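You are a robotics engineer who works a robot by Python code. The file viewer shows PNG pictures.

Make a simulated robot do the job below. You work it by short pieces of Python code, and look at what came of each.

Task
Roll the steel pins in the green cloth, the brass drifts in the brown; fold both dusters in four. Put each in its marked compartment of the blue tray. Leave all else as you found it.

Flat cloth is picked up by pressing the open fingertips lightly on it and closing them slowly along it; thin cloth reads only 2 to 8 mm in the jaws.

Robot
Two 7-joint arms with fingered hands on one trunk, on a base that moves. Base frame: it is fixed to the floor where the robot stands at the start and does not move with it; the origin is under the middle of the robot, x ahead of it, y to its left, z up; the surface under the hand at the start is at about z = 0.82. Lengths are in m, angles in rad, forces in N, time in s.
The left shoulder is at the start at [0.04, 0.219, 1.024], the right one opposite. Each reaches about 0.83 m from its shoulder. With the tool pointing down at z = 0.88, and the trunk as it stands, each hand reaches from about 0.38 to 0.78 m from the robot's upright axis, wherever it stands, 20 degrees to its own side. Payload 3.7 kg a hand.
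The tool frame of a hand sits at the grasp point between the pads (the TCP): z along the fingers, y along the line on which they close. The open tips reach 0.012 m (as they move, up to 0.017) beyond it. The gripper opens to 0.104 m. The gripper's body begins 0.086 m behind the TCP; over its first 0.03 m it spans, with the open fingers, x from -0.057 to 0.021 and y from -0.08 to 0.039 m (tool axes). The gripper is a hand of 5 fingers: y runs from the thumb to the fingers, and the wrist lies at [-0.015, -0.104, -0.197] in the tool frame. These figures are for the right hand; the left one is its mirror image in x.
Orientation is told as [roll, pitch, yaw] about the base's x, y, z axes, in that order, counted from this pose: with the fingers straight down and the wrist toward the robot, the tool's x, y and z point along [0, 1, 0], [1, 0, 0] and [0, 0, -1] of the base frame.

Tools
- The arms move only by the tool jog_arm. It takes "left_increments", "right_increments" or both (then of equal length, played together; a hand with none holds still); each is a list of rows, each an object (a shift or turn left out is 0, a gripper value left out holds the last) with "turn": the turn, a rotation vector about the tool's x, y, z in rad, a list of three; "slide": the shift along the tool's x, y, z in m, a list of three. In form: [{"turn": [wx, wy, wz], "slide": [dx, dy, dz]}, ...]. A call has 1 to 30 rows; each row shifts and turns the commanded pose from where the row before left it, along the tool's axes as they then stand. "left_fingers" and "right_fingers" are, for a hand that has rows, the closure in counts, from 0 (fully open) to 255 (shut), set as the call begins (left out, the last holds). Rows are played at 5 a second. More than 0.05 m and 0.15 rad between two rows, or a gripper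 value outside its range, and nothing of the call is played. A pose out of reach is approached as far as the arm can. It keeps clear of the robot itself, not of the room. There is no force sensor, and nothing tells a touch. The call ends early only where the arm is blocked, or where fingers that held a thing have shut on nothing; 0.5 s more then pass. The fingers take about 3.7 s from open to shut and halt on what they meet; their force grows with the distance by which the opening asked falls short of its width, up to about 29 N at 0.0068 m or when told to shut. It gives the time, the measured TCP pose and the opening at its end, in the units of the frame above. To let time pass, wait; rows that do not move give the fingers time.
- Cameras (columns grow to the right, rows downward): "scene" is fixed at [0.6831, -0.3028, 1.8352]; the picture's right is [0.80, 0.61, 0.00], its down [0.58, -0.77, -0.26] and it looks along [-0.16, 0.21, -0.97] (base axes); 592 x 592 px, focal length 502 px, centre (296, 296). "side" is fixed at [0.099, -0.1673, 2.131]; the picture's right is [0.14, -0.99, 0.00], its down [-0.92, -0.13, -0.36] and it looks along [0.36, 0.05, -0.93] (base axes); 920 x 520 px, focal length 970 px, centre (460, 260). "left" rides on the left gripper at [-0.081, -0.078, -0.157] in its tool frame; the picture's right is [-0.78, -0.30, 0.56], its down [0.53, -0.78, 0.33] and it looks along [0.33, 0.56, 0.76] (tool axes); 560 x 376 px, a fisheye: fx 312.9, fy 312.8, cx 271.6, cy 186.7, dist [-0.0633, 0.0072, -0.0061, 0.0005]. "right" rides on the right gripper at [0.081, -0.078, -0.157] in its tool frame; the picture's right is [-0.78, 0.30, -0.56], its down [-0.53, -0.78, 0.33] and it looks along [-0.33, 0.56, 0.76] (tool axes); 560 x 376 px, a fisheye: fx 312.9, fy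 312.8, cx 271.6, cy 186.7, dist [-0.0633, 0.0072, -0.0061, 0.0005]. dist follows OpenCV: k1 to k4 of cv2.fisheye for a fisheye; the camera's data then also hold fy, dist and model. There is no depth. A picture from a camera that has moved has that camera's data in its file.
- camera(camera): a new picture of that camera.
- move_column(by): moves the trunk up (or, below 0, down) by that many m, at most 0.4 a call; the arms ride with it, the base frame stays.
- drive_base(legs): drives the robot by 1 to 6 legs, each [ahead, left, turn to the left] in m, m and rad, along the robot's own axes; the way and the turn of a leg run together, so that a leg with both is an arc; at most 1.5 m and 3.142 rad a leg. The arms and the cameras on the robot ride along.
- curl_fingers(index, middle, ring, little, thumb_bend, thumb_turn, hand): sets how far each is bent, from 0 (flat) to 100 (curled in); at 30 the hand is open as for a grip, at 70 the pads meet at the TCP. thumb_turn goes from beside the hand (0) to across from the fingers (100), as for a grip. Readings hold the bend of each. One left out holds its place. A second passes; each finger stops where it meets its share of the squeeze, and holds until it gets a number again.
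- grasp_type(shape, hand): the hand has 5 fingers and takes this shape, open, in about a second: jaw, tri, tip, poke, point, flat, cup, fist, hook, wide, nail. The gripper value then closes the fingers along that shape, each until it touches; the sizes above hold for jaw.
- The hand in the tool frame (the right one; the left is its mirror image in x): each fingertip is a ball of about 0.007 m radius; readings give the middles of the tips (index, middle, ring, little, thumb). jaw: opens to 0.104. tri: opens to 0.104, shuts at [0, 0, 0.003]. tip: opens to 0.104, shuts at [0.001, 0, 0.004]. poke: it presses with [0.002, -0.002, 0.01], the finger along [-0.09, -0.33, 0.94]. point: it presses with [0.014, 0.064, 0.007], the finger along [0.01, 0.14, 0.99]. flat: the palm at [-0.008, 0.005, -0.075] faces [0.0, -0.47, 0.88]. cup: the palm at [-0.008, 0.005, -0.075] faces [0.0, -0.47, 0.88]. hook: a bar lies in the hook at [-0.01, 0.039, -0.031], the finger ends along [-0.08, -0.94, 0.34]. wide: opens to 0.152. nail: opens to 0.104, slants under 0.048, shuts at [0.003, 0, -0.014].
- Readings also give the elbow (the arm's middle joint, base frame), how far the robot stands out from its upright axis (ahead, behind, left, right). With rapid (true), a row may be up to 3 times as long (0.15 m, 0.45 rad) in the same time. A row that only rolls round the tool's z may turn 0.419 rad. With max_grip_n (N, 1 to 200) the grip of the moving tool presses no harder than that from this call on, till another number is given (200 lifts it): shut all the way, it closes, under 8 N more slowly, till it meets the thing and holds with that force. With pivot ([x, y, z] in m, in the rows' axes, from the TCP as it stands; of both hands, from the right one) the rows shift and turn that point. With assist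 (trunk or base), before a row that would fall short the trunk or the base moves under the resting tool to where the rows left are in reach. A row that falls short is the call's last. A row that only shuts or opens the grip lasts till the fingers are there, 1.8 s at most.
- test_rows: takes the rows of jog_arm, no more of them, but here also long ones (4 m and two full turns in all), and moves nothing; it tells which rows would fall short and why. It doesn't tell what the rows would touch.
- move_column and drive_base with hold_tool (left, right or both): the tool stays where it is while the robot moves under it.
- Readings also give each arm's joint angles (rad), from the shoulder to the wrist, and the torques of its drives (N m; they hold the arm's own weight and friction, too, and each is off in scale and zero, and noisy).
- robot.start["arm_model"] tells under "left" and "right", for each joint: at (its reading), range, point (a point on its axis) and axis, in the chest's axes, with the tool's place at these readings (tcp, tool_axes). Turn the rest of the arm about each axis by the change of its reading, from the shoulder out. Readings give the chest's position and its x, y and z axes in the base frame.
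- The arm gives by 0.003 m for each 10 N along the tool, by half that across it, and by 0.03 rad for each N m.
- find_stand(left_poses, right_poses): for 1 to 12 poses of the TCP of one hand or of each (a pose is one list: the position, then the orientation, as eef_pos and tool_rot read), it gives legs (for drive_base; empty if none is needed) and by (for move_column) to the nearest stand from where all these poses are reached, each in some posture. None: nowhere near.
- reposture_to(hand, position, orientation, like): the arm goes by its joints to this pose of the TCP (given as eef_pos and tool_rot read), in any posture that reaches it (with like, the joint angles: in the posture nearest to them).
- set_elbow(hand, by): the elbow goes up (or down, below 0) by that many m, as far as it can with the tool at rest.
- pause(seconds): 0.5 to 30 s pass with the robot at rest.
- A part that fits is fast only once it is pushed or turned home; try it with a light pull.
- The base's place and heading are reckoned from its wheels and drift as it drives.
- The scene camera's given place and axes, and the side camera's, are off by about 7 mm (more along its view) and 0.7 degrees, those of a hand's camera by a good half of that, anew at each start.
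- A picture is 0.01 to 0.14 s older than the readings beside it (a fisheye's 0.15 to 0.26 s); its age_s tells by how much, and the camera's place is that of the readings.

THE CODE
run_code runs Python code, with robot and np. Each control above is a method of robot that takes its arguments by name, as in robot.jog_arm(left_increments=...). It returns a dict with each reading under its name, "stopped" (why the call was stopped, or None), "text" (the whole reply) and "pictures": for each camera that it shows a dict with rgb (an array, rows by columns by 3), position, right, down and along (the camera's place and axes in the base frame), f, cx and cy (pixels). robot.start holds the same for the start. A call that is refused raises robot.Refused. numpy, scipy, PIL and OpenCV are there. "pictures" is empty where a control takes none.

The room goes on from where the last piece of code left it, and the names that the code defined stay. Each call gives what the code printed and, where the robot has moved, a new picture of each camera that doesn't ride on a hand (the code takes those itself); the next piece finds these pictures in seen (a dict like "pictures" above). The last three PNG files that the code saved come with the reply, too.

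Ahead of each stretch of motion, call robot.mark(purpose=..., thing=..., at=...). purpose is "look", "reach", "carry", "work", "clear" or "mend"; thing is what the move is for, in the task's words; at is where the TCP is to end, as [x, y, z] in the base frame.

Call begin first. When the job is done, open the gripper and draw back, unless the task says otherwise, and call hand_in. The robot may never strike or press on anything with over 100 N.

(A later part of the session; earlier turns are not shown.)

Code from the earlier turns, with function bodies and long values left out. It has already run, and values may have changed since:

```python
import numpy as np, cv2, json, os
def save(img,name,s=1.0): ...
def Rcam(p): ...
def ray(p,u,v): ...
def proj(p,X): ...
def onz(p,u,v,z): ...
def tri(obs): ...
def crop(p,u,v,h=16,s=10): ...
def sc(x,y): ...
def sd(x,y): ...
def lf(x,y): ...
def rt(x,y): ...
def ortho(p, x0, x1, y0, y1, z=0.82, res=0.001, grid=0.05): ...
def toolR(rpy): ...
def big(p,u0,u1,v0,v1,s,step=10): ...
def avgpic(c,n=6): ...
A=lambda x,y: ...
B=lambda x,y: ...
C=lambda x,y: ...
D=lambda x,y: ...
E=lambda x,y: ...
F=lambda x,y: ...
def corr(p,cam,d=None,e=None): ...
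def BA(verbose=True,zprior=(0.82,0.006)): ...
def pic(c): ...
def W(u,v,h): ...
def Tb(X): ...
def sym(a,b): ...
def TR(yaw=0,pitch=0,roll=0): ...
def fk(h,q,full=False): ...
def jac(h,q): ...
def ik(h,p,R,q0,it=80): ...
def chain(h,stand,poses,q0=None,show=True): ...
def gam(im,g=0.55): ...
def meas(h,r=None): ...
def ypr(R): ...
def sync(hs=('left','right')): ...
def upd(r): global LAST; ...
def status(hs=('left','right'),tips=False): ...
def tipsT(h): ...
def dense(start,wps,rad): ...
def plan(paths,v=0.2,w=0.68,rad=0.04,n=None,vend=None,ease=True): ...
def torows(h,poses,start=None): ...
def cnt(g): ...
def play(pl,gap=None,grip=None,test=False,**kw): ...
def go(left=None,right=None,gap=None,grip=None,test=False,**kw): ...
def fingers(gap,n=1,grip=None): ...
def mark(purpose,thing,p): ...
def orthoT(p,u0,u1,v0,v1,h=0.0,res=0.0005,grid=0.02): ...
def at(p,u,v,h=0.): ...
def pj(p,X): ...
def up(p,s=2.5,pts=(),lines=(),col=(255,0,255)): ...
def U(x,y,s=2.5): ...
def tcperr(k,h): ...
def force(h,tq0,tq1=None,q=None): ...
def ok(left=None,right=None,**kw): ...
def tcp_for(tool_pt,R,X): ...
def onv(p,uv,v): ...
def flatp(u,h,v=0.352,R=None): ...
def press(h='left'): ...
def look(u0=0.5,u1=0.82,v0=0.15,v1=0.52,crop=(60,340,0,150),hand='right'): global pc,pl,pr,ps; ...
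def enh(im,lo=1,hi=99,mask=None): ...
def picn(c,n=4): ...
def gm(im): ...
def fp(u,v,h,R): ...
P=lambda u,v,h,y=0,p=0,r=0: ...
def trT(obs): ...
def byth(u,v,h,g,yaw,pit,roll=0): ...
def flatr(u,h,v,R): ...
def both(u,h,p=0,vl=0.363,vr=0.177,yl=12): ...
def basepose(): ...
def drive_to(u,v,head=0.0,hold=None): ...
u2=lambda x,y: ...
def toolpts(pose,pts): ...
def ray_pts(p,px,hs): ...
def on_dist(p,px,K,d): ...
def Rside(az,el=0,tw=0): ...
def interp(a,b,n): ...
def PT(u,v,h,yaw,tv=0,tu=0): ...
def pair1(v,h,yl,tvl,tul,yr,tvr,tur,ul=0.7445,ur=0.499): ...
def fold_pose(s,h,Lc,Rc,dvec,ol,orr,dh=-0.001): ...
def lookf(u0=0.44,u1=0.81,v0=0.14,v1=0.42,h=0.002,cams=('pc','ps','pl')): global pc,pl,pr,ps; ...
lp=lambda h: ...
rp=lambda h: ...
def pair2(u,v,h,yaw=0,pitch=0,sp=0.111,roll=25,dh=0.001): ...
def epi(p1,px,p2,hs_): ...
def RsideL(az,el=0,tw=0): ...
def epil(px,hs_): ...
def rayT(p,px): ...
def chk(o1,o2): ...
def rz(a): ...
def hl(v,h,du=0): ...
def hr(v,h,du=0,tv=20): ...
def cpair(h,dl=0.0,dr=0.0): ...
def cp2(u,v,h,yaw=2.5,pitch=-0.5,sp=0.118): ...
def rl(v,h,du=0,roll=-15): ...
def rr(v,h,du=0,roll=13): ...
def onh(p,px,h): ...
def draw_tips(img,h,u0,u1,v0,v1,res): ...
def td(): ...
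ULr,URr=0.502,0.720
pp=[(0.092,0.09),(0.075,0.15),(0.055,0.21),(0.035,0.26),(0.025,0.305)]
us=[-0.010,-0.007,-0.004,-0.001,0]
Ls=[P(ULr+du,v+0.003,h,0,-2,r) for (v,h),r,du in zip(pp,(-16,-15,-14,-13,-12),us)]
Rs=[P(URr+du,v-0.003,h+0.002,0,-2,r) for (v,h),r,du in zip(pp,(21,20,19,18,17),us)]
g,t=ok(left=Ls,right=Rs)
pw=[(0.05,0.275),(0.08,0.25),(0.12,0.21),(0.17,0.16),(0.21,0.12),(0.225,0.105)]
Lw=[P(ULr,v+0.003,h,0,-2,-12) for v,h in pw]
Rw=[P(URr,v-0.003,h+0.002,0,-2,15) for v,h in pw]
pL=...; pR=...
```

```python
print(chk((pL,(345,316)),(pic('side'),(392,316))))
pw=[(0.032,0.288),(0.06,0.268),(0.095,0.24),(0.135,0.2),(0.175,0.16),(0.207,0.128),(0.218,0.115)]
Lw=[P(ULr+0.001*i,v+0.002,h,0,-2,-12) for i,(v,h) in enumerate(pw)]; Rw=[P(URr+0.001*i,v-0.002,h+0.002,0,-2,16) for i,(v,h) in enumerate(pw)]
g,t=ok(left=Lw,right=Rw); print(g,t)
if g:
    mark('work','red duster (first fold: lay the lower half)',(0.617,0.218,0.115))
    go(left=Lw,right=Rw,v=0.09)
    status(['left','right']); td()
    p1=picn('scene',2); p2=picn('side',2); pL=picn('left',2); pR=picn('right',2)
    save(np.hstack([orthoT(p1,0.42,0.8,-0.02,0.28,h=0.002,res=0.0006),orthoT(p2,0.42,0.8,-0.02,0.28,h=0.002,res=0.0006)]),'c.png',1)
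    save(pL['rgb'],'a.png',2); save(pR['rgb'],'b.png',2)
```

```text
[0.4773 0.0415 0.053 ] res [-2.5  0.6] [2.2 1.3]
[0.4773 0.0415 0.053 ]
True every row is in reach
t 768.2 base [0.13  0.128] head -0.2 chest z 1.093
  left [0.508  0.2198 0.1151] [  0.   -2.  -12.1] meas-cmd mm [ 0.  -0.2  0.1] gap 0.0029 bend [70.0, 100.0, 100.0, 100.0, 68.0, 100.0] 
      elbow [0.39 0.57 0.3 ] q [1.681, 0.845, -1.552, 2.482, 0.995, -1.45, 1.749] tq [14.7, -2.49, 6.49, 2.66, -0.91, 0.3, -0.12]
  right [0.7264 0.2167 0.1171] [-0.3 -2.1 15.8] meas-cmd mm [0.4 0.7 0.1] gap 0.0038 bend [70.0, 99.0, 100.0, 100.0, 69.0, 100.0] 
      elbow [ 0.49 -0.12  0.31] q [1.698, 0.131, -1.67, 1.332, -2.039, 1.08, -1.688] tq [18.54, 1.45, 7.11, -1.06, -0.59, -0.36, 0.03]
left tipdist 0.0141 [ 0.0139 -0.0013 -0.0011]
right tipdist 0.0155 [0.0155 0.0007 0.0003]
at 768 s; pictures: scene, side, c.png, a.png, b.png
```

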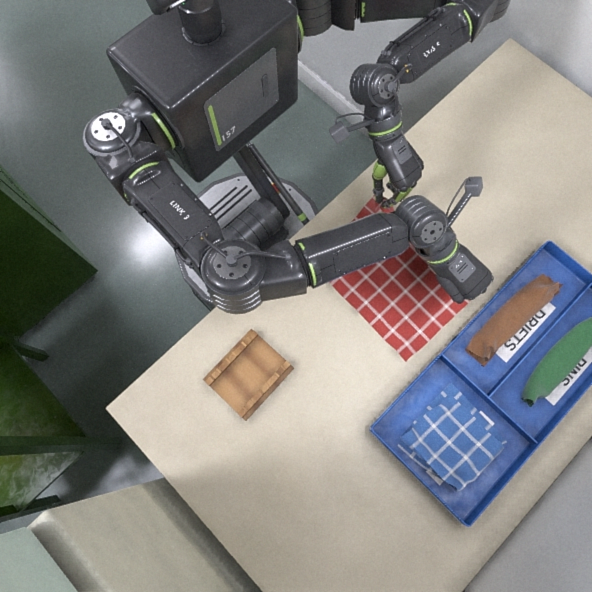

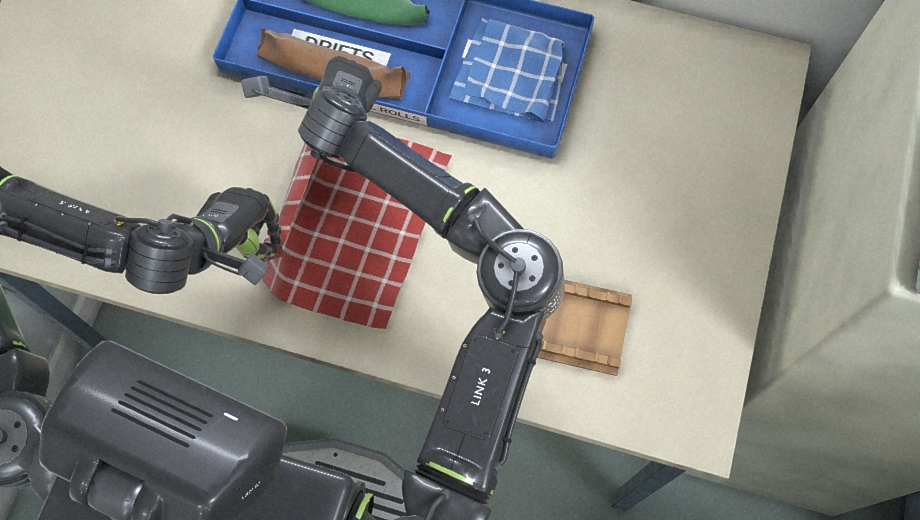

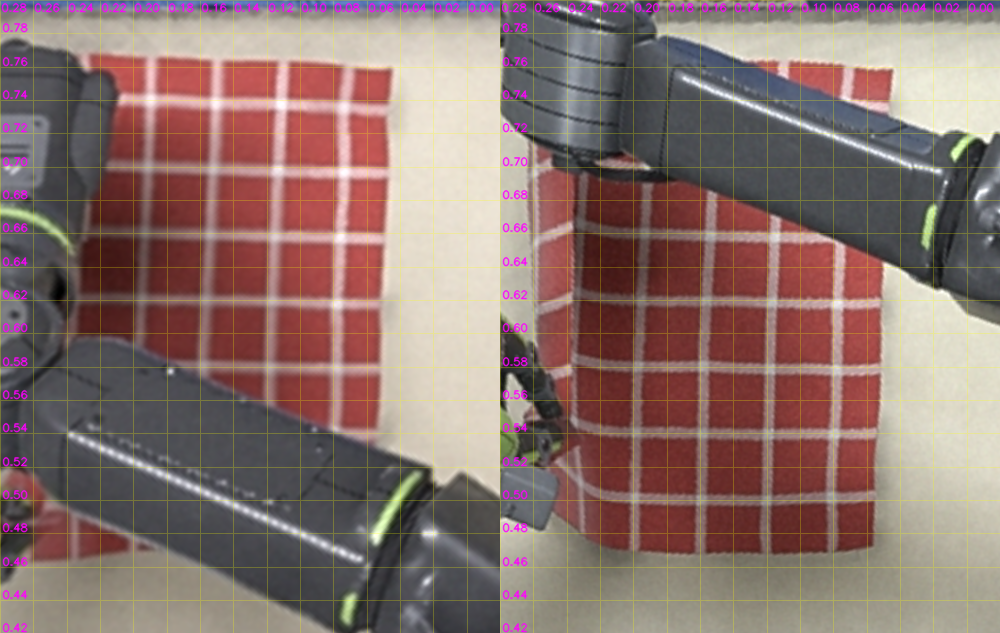

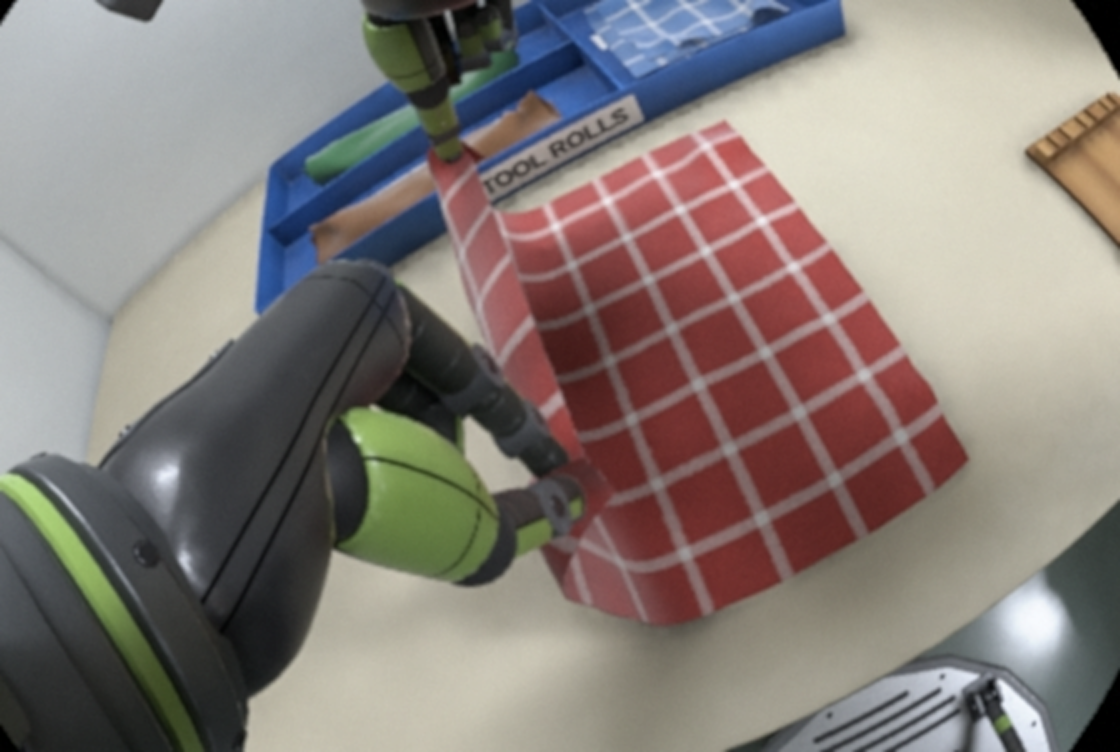

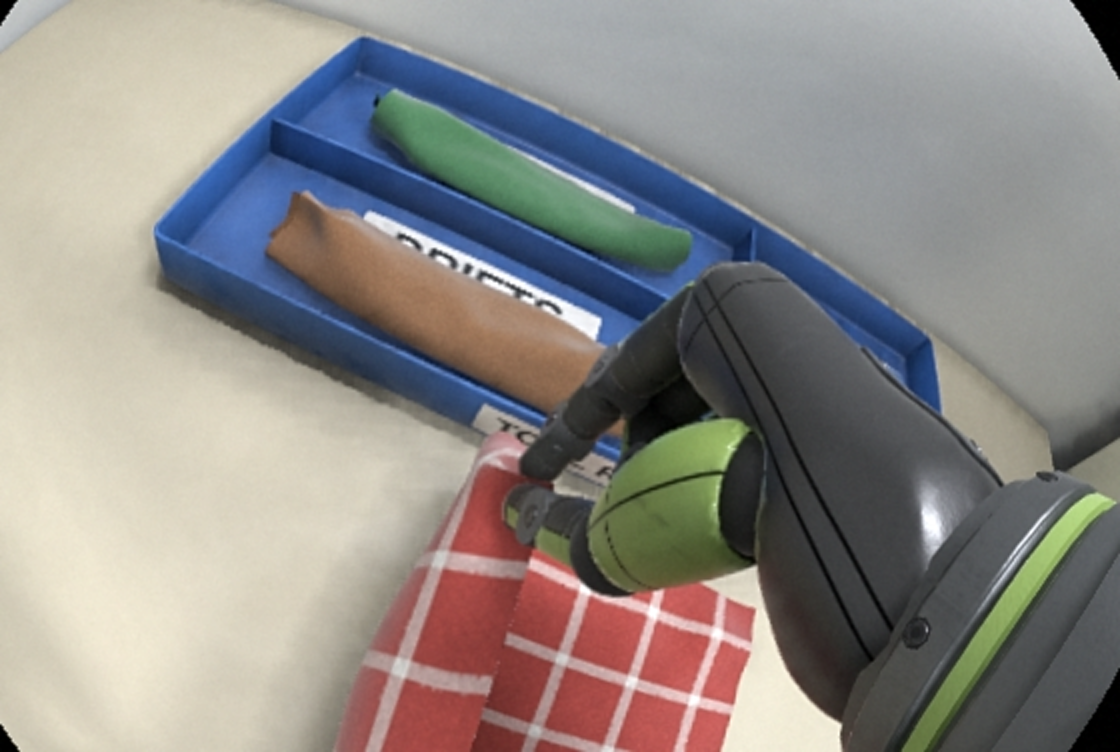

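```python
pp=[(0.20,0.118),(0.17,0.113),(0.135,0.094),(0.105,0.068),(0.084,0.042)]
Ls=[P(0.5075,v+0.003+0.0014*i,h,-0.4*i,-2+1.8*i,-13-2*i) for i,(v,h) in enumerate(pp)]
Rs=[P(0.7255,v-0.003-0.0014*i,h+0.002,-0.4*i,-2-1.5*i,15-1.5*i) for i,(v,h) in enumerate(pp)]
g,t=ok(left=Ls,right=Rs); print(g,t)
if g:
    mark('work','red duster (first fold)',(0.616,0.084,0.042))
    go(left=Ls,right=Rs,v=0.08)
    status(['left','right'],tips=True); td()
    p1=picn('scene',2); p2=picn('side',2); pL=picn('left',2); pR=picn('right',2)
    save(np.hstack([orthoT(p1,0.42,0.8,-0.02,0.28,h=0.002,res=0.0006),orthoT(p2,0.42,0.8,-0.02,0.28,h=0.002,res=0.0006)]),'c.png',1)
    save(pL['rgb'],'a.png',2); save(pR['rgb'],'b.png',2)
```

```text
True every row is in reach
t 771.4 base [0.13  0.128] head -0.2 chest z 1.093
  left [0.5083 0.0921 0.0421] [ -1.5   5.  -21.1] meas-cmd mm [ 0.8 -0.5  0.1] gap 0.0029 bend [70.0, 100.0, 100.0, 100.0, 68.0, 100.0] 
      elbow [0.46 0.47 0.24] q [1.473, 0.471, -1.644, 2.244, 0.794, -1.354, 1.974] tq [17.84, -0.94, 6.59, 3.92, -0.8, 0.32, -0.22]
      tips [[0.514, 0.0871, 0.0393], [0.511, 0.1206, 0.0943], [0.5103, 0.1392, 0.0951], [0.5094, 0.1511, 0.0945], [0.5003, 0.089, 0.0418]]
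  right [0.7261 0.075  0.0441] [-1.5 -8.   9.2] meas-cmd mm [ 0.6 -0.4  0.1] gap 0.0038 bend [70.0, 99.0, 100.0, 100.0, 69.0, 100.0] 
      elbow [ 0.46 -0.22  0.28] q [1.621, 0.476, -1.806, 1.651, -2.337, 1.026, -1.59] tq [16.72, 0.02, 7.24, -1.14, -0.79, -0.24, -0.01]
      tips [[0.7336, 0.0773, 0.042], [0.7155, 0.0586, 0.0977], [0.7116, 0.0404, 0.1014], [0.7106, 0.0291, 0.1051], [0.7181, 0.0769, 0.0403]]
left tipdist 0.0141 [ 0.0137 -0.0019 -0.0025]
right tipdist 0.0155 [0.0154 0.0004 0.0018]
at 771 s; pictures: scene, side, c.png, a.png, b.png
```

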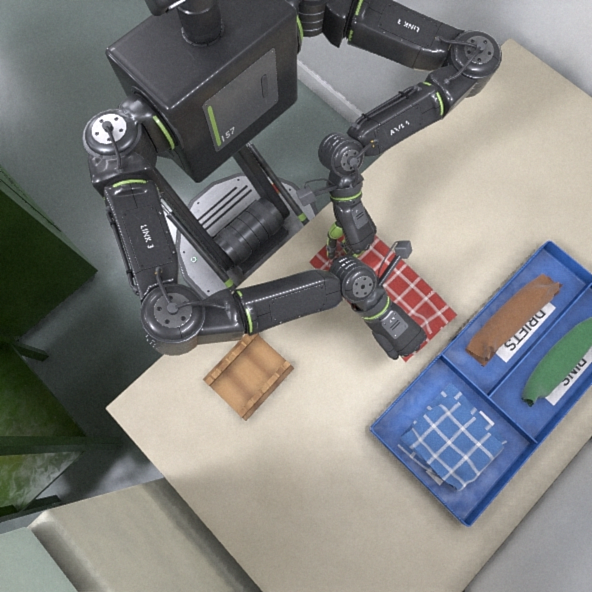

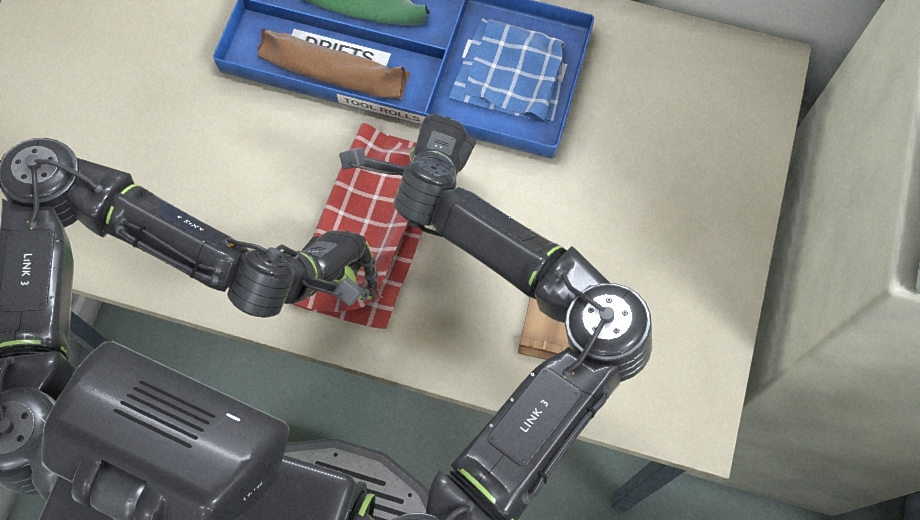

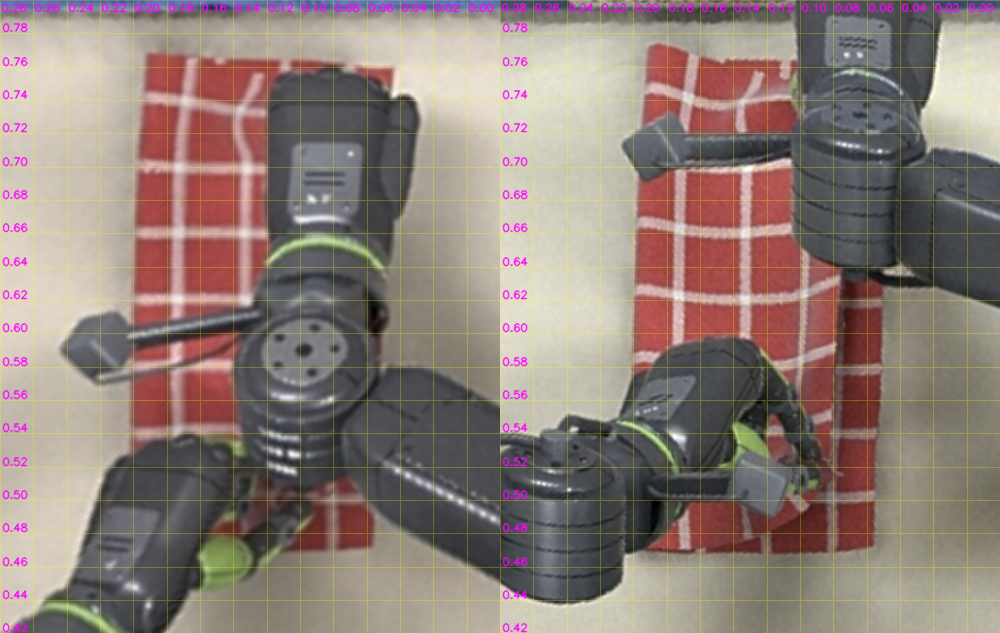

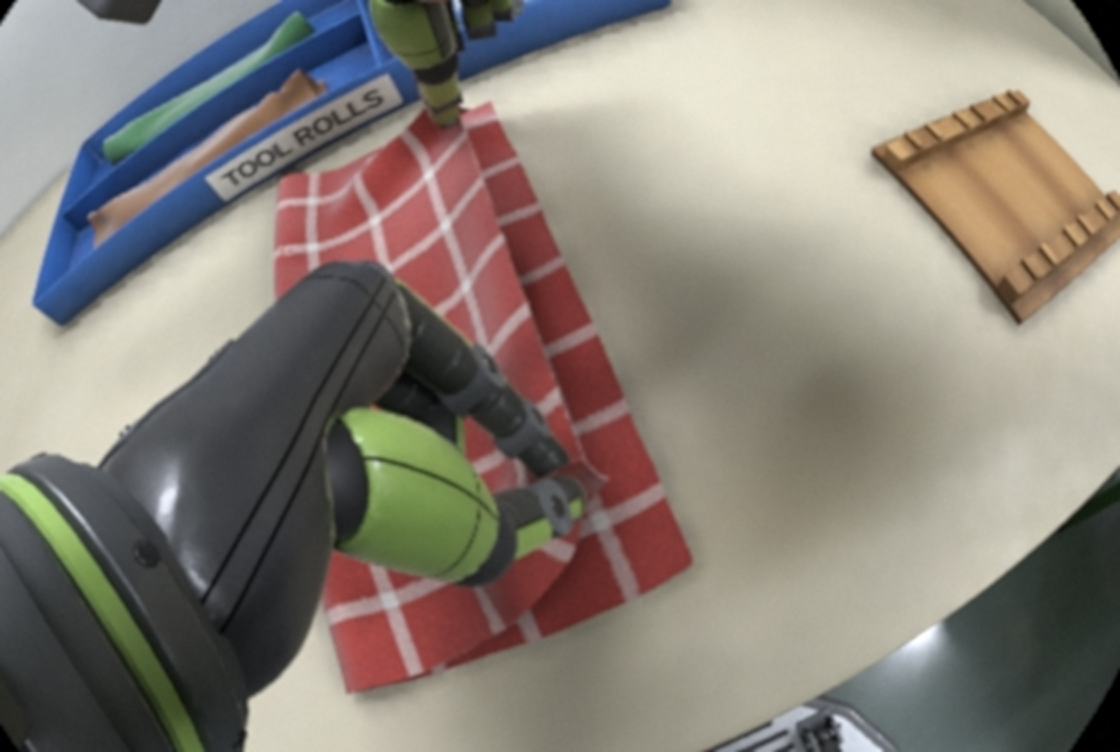

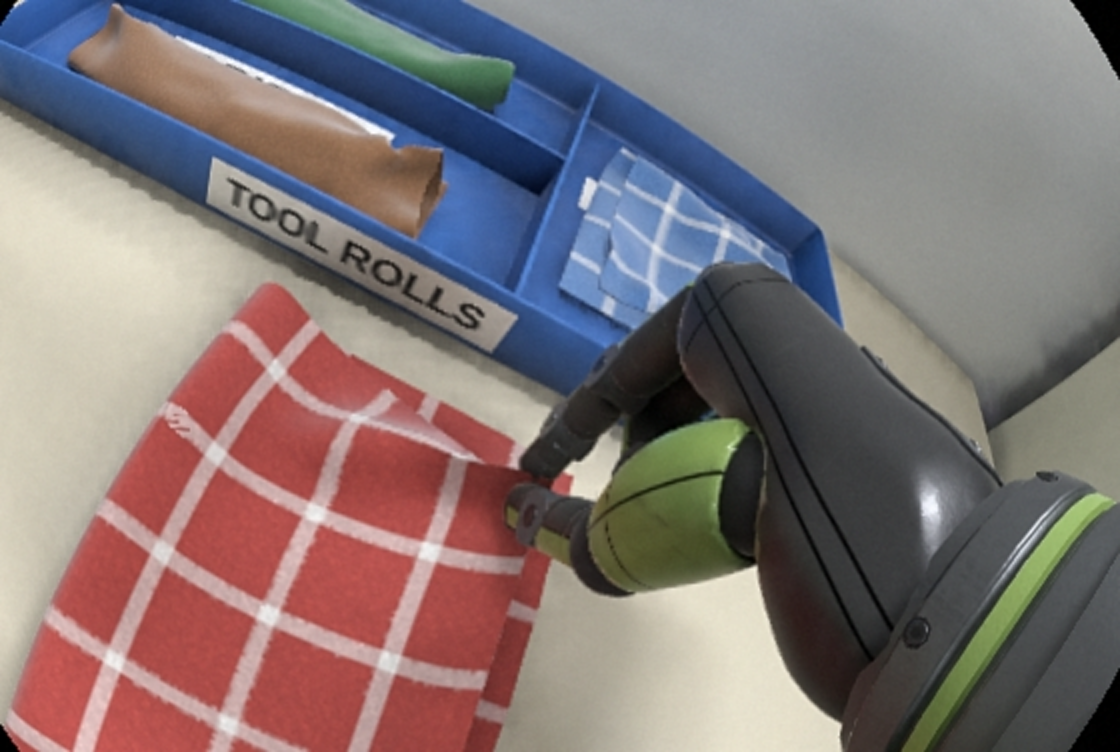

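```python
mark('work','red duster (first fold: lay the edge)',(0.616,0.078,0.018))
Ls=[P(0.506,0.087,0.031,-1.6,6,-22),P(0.511,0.086,0.022,-1.6,4,-21),P(0.512,0.086,0.016,-1.6,1,-20)]
Rs=[P(0.727,0.070,0.033,-1.6,-9,9),P(0.722,0.069,0.024,-1.6,-7,11),P(0.721,0.069,0.018,-1.6,-4,13)]
g,t=ok(left=Ls,right=Rs); print(g,t)
if g:
    go(left=Ls,right=Rs,v=0.03)
    status(['left','right'],tips=True); td()
    pL=picn('left',2); pR=picn('right',2)
    save(big(pL,150,400,130,376,4,10),'a.png',1); save(big(pR,130,360,130,340,4,10),'b.png',1)
```

```text
True every row is in reach
t 773.3 base [0.13  0.128] head -0.2 chest z 1.093
  left [0.5121 0.0853 0.0163] [ -1.5   1.3 -20. ] meas-cmd mm [ 0.1 -0.7  0.3] gap 0.0029 bend [70.0, 100.0, 100.0, 100.0, 68.0, 100.0] 
      elbow [0.46 0.46 0.23] q [1.431, 0.426, -1.719, 2.225, 0.641, -1.368, 2.018] tq [17.27, -0.54, 6.77, 3.68, -0.98, 0.22, -0.16]
      tips [[0.5179, 0.0803, 0.0138], [0.5113, 0.1129, 0.0691], [0.5106, 0.1315, 0.0701], [0.5097, 0.1433, 0.0697], [0.5041, 0.0822, 0.0154]]
  right [0.7222 0.069  0.0181] [-1.5 -4.3 13.1] meas-cmd mm [1.2 0.  0.1] gap 0.0043 bend [70.0, 99.0, 100.0, 100.0, 68.0, 100.0] 
      elbow [ 0.46 -0.23  0.27] q [1.569, 0.515, -1.803, 1.627, -2.297, 0.932, -1.614] tq [17.07, 0.05, 7.11, -0.4, -0.61, -0.27, 0.04]
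      tips [[0.7291, 0.0715, 0.0149], [0.715, 0.0489, 0.071], [0.7114, 0.0304, 0.0737], [0.7108, 0.0189, 0.0766], [0.7145, 0.0707, 0.0157]]
left tipdist 0.0141 [ 0.0138 -0.0019 -0.0017]
right tipdist 0.0147 [ 0.0146  0.0009 -0.0008]
at 773 s; pictures: scene, side, a.png, b.png
```

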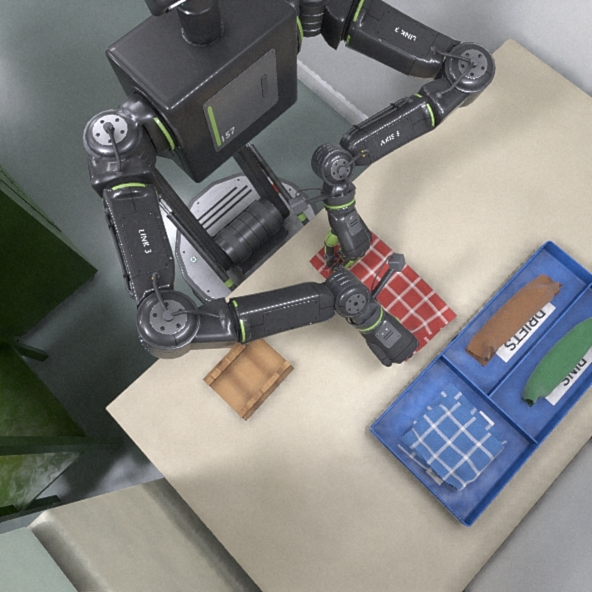

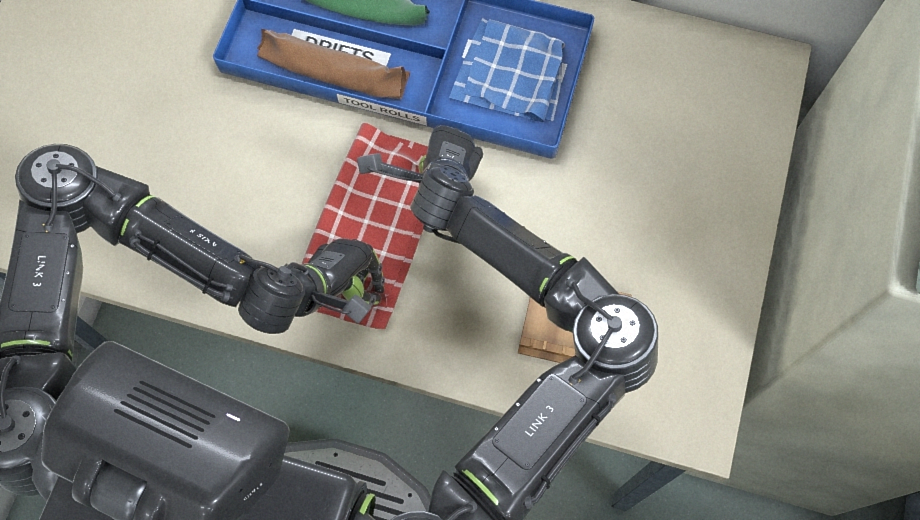

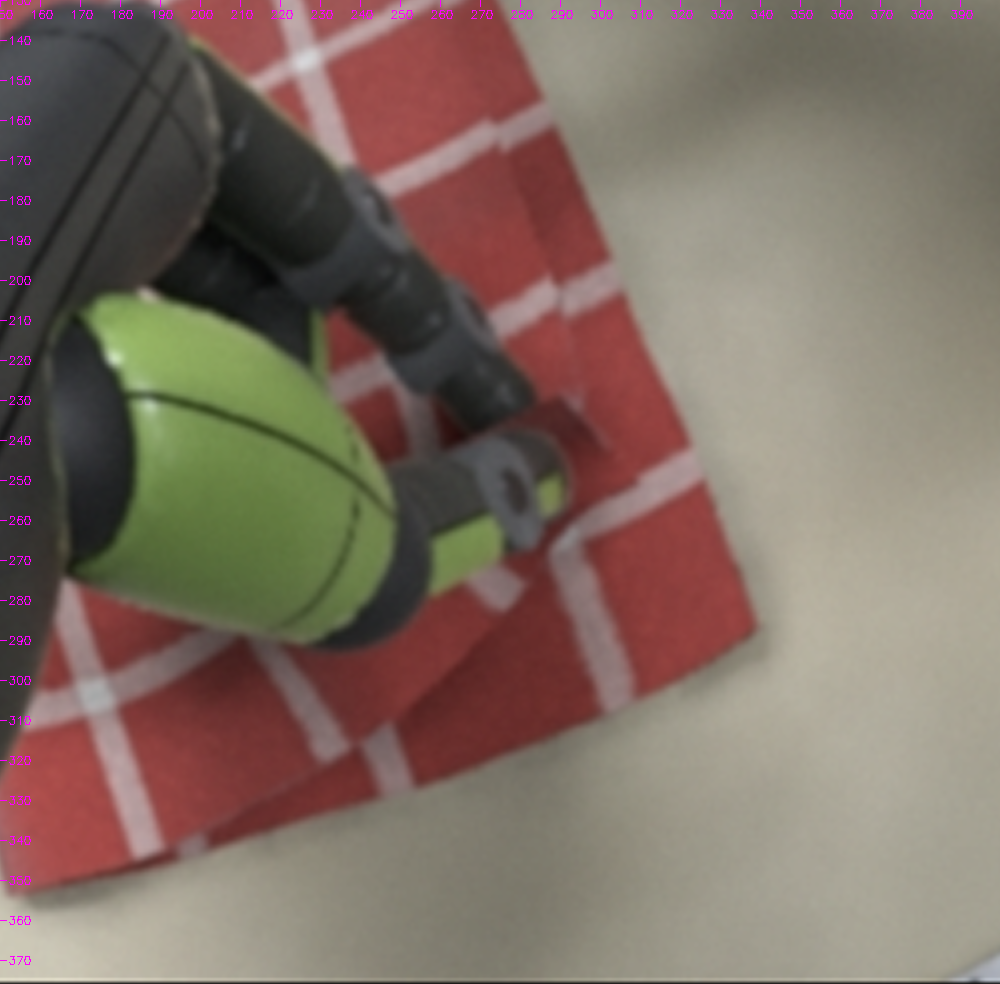

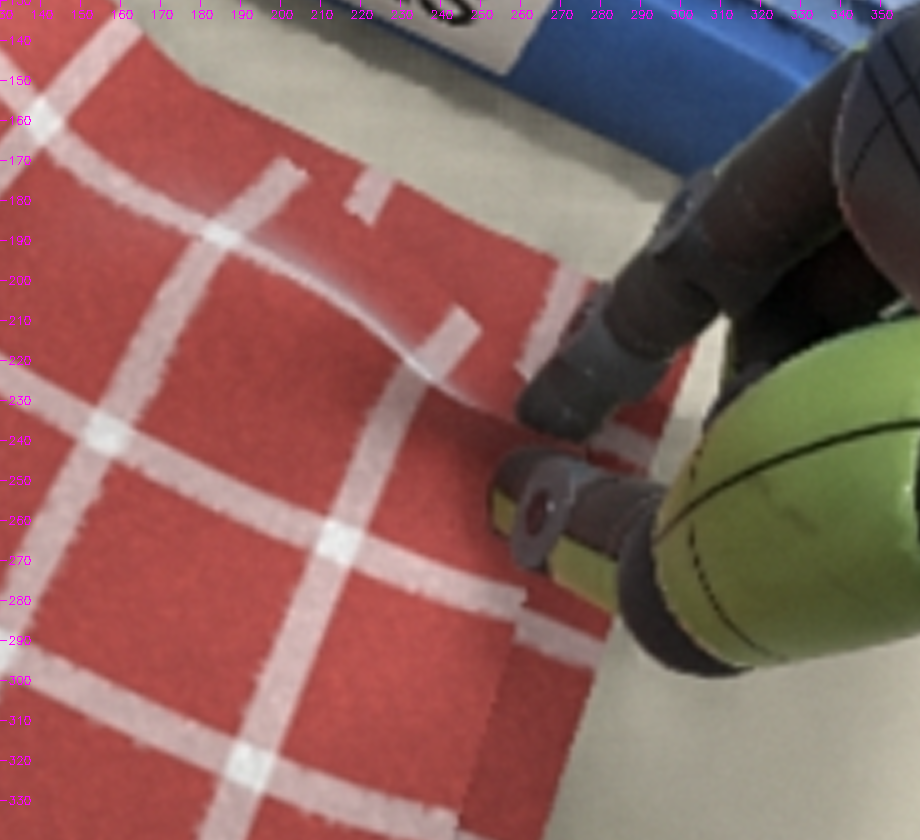

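```python
mark('clear','red duster (let go of the first fold)',(0.616,0.10,0.06))
Ls=[P(0.505,0.086,0.0145,-1.6,-1,-20),P(0.498,0.086,0.0145,-1.6,-2,-20)]
Rs=[P(0.728,0.069,0.017,-1.6,-2,15),P(0.735,0.069,0.017,-1.6,-1,16)]
go(left=Ls,right=Rs,gap={'left':0.026,'right':0.026},v=0.02,n=5)
Ls=[P(0.498,0.088,0.04,-1.6,-2,-21),P(0.53,0.14,0.065,-1.6,-1,-23),P(0.585,0.185,0.06,-1.6,-0.5,-25)]
Rs=[P(0.735,0.067,0.042,-1.6,-1,18),P(0.70,0.04,0.065,-1.6,-1,22),P(0.635,0.045,0.06,-1.6,-0.5,25)]
g,t=ok(left=Ls,right=Rs); print(g,t)
if g:
    mark('reach','red duster (second fold)',(0.615,0.12,0.06))
    go(left=Ls,right=Rs,gap={'left':0.042,'right':0.042},v=0.09)
status(['left','right'],tips=True)
p1=picn('scene',2); p2=picn('side',2); pL=picn('left',3); pR=picn('right',3)
save(np.hstack([orthoT(p1,0.42,0.8,-0.02,0.28,h=0.002,res=0.0006),orthoT(p2,0.42,0.8,-0.02,0.28,h=0.002,res=0.0006)]),'c.png',1)
save(np.hstack([orthoT(pL,0.44,0.8,0.0,0.24,h=0.002,res=0.0004),orthoT(pR,0.44,0.8,0.0,0.24,h=0.002,res=0.0004)]),'a.png',1)
```

```text
True every row is in reach
t 778.1 base [0.13  0.128] head -0.2 chest z 1.092
  left [0.5846 0.1842 0.0598] [ -1.9  -0.6 -24.7] meas-cmd mm [-0.4 -0.8 -0.2] gap 0.0427 bend [54.0, 93.0, 95.0, 96.0, 54.0, 100.0] 
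      elbow [0.4  0.56 0.26] q [1.522, 0.831, -1.662, 2.183, 0.824, -1.011, 1.688] tq [16.61, -0.99, 6.78, 3.13, -0.91, 0.51, -0.06]
      tips [[0.6127, 0.1819, 0.0557], [0.581, 0.2123, 0.0987], [0.5783, 0.2303, 0.0999], [0.5777, 0.2428, 0.0999], [0.5553, 0.1835, 0.0562]]
  right [0.6362 0.045  0.0597] [-1.6 -0.7 24.9] meas-cmd mm [ 1.2  0.  -0.3] gap 0.0394 bend [53.0, 93.0, 95.0, 96.0, 54.0, 100.0] 
      elbow [ 0.4  -0.31  0.28] q [1.595, 0.815, -1.737, 2.018, -2.251, 0.908, -1.503] tq [14.29, -0.33, 7.22, -0.25, -0.56, -0.41, 0.01]
      tips [[0.6649, 0.0457, 0.057], [0.6311, 0.0171, 0.0982], [0.6277, -0.0013, 0.0997], [0.6265, -0.0131, 0.1011], [0.6073, 0.0471, 0.0572]]
at 778 s; pictures: scene, side, c.png, a.png
```

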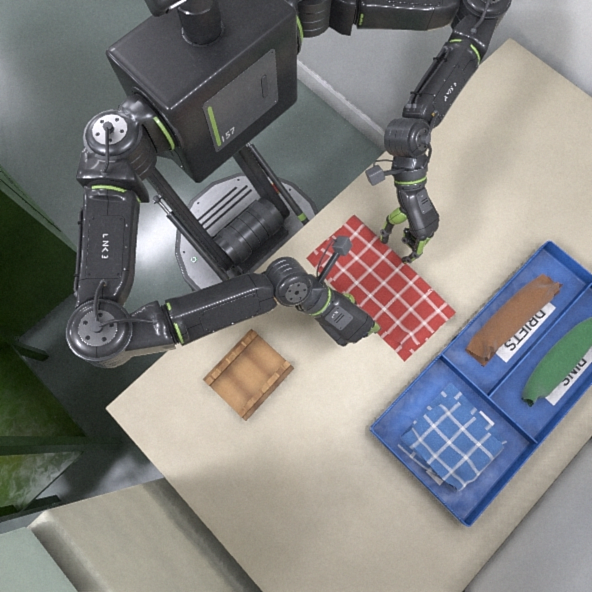

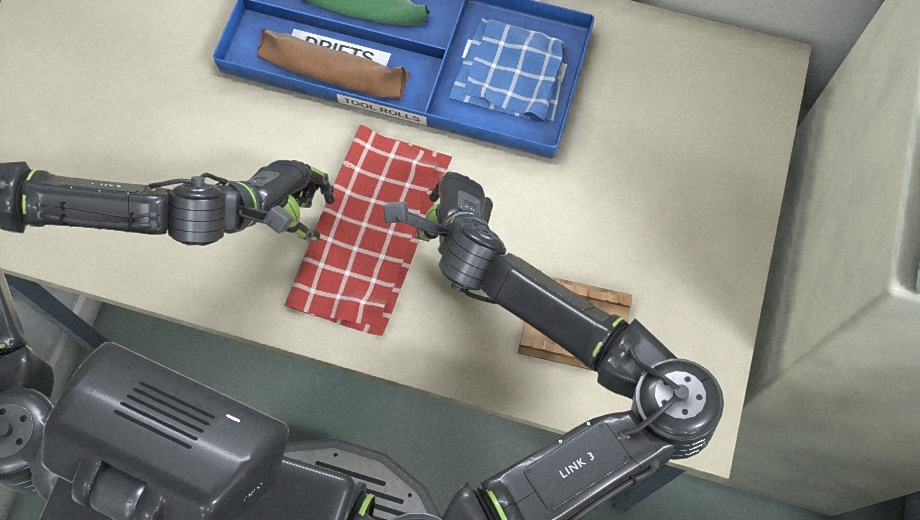

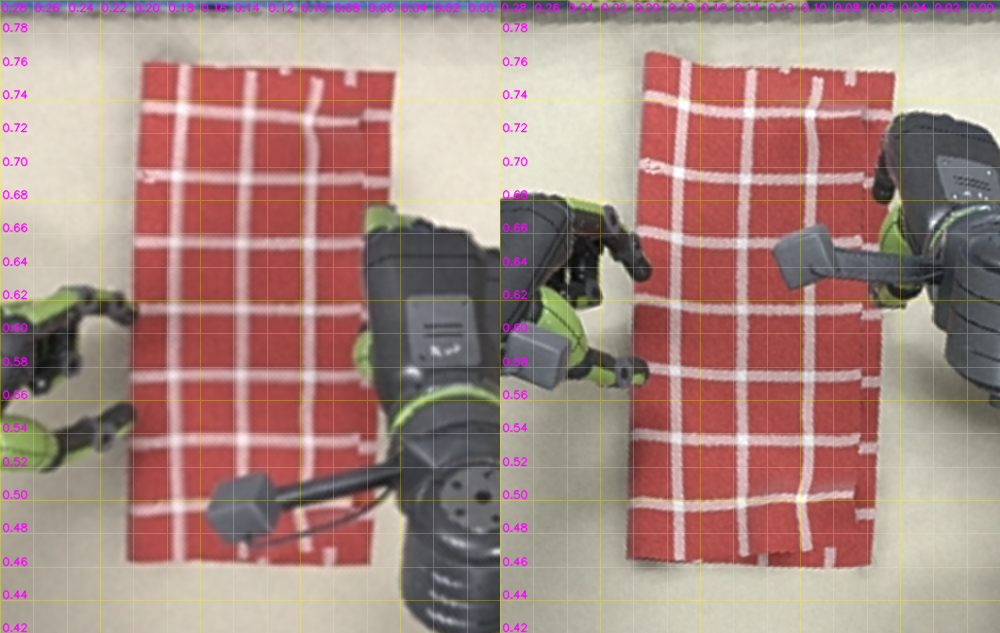

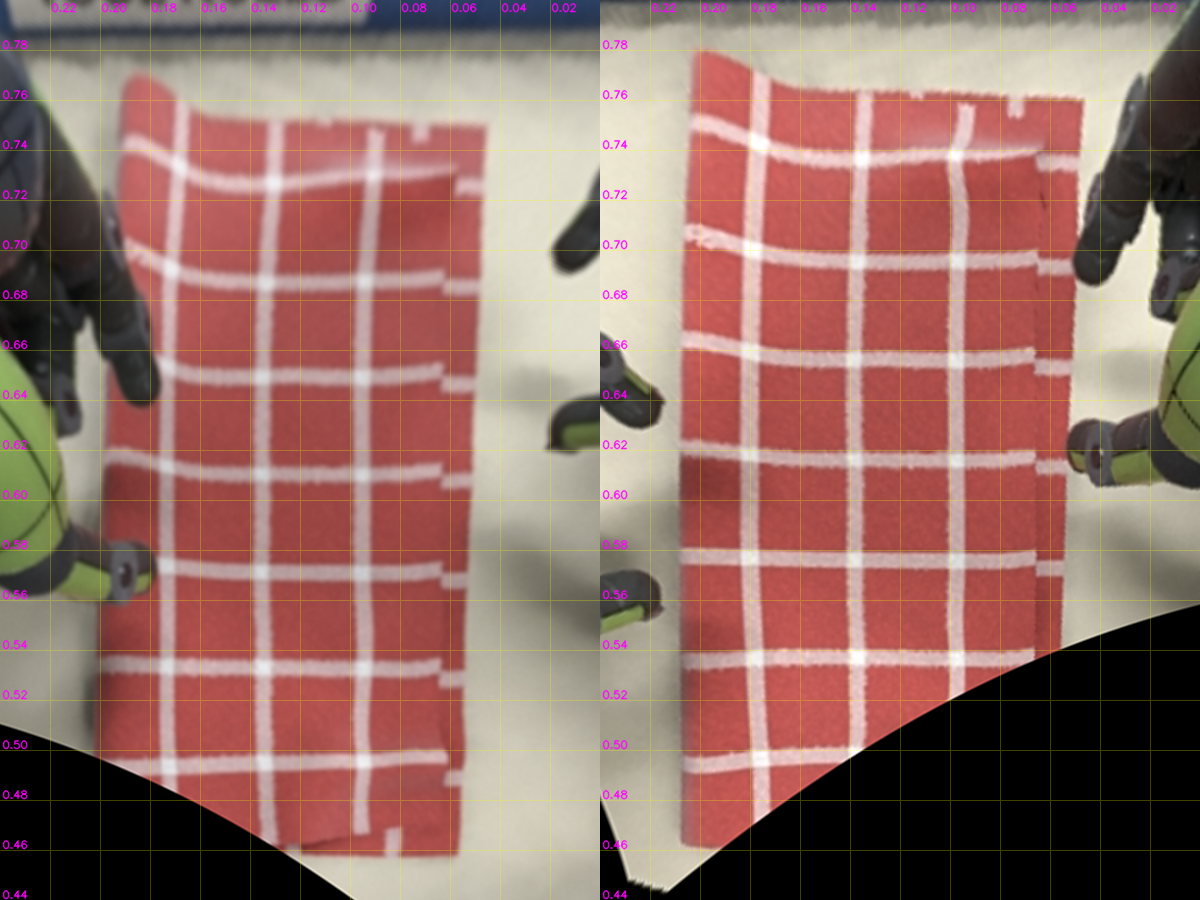

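```python
mark('reach','red duster (second fold)',(0.61,0.12,0.011))
Ls=[P(0.604,0.182,0.04,-1.6,-0.5,-25),P(0.608,0.181,0.022,-1.6,-0.5,-25),P(0.608,0.181,0.0104,-1.6,-0.5,-25)]
Rs=[P(0.616,0.056,0.04,-2,-0.4,25),P(0.6105,0.0595,0.024,-2,-0.4,25),P(0.6105,0.0595,0.0122,-2,-0.4,25)]
g,t=ok(left=Ls,right=Rs); print(g,t)
if g:
    go(left=Ls,right=Rs,v=0.05)
    status(['left','right'],tips=True)
    pR0=pic('right')
    fingers({'left':0.002,'right':0.002},n=9,grip=6)
    status(['left','right'],tips=True); td()
    pL=picn('left',3); pR=picn('right',3)
    save(big(pL,170,400,140,340,4,10),'a.png',1); save(big(pR,160,360,150,350,4,10),'b.png',1); save(big(pR0,160,360,150,350,4,10),'c.png',1)
```

```text
True every row is in reach
t 779.8 base [0.13  0.128] head -0.2 chest z 1.092
  left [0.6073 0.1807 0.0136] [ -1.9  -0.5 -24.9] meas-cmd mm [-0.7 -0.3  3.2] gap 0.043 bend [54.0, 93.0, 95.0, 96.0, 54.0, 100.0] 
      elbow [0.41 0.55 0.23] q [1.412, 0.782, -1.682, 2.054, 0.723, -0.922, 1.67] tq [14.16, -1.03, 4.85, 3.85, -0.48, 0.23, -0.24]
      tips [[0.6354, 0.1784, 0.0094], [0.6038, 0.209, 0.0524], [0.6012, 0.227, 0.0536], [0.6006, 0.2395, 0.0535], [0.5785, 0.1801, 0.0109]]
  right [0.611  0.0604 0.0161] [-2.  -0.6 25.3] meas-cmd mm [0.5 0.9 3.9] gap 0.0398 bend [53.0, 93.0, 95.0, 96.0, 55.0, 100.0] 
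      elbow [ 0.41 -0.31  0.24] q [1.471, 0.791, -1.752, 2.07, -2.452, 0.93, -1.358] tq [11.34, 0.35, 4.72, 0.11, -0.06, -0.05, -0.17]
      tips [[0.6397, 0.0608, 0.0133], [0.6058, 0.0322, 0.0544], [0.6023, 0.0137, 0.0558], [0.6009, 0.002, 0.0571], [0.5822, 0.0626, 0.0136]]
t 783.7 base [0.13  0.128] head -0.2 chest z 1.092
  left [0.608  0.1792 0.0134] [ -1.9  -0.7 -25. ] meas-cmd mm [-0.  -1.8  3. ] gap 0.0 bend [68.0, 97.0, 98.0, 99.0, 68.0, 100.0] 
      elbow [0.41 0.55 0.23] q [1.408, 0.78, -1.682, 2.053, 0.716, -0.92, 1.674] tq [14.05, -0.54, 4.61, 2.59, -0.59, -0.1, -0.2]
      tips [[0.6131, 0.1758, 0.0101], [0.6046, 0.2102, 0.0576], [0.6031, 0.2271, 0.0572], [0.6019, 0.2402, 0.0578], [0.5964, 0.1765, 0.0114]]
  right [0.6106 0.0604 0.0157] [-1.9 -0.4 25.4] meas-cmd mm [0.1 0.9 3.5] gap 0.0 bend [68.0, 94.0, 96.0, 97.0, 69.0, 100.0] 
      elbow [ 0.41 -0.31  0.24] q [1.471, 0.789, -1.752, 2.07, -2.449, 0.93, -1.36] tq [11.16, 1.04, 4.33, 0.1, -0.18, 0.17, -0.2]
      tips [[0.6156, 0.0623, 0.012], [0.6055, 0.0311, 0.056], [0.6021, 0.0142, 0.0559], [0.5995, -0.0009, 0.0568], [0.599, 0.0637, 0.0135]]
left tipdist 0.0168 [ 0.0167 -0.0007 -0.0013]
right tipdist 0.0167 [ 0.0166 -0.0013 -0.0016]
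at 784 s; pictures: scene, side, a.png, b.png, c.png
```

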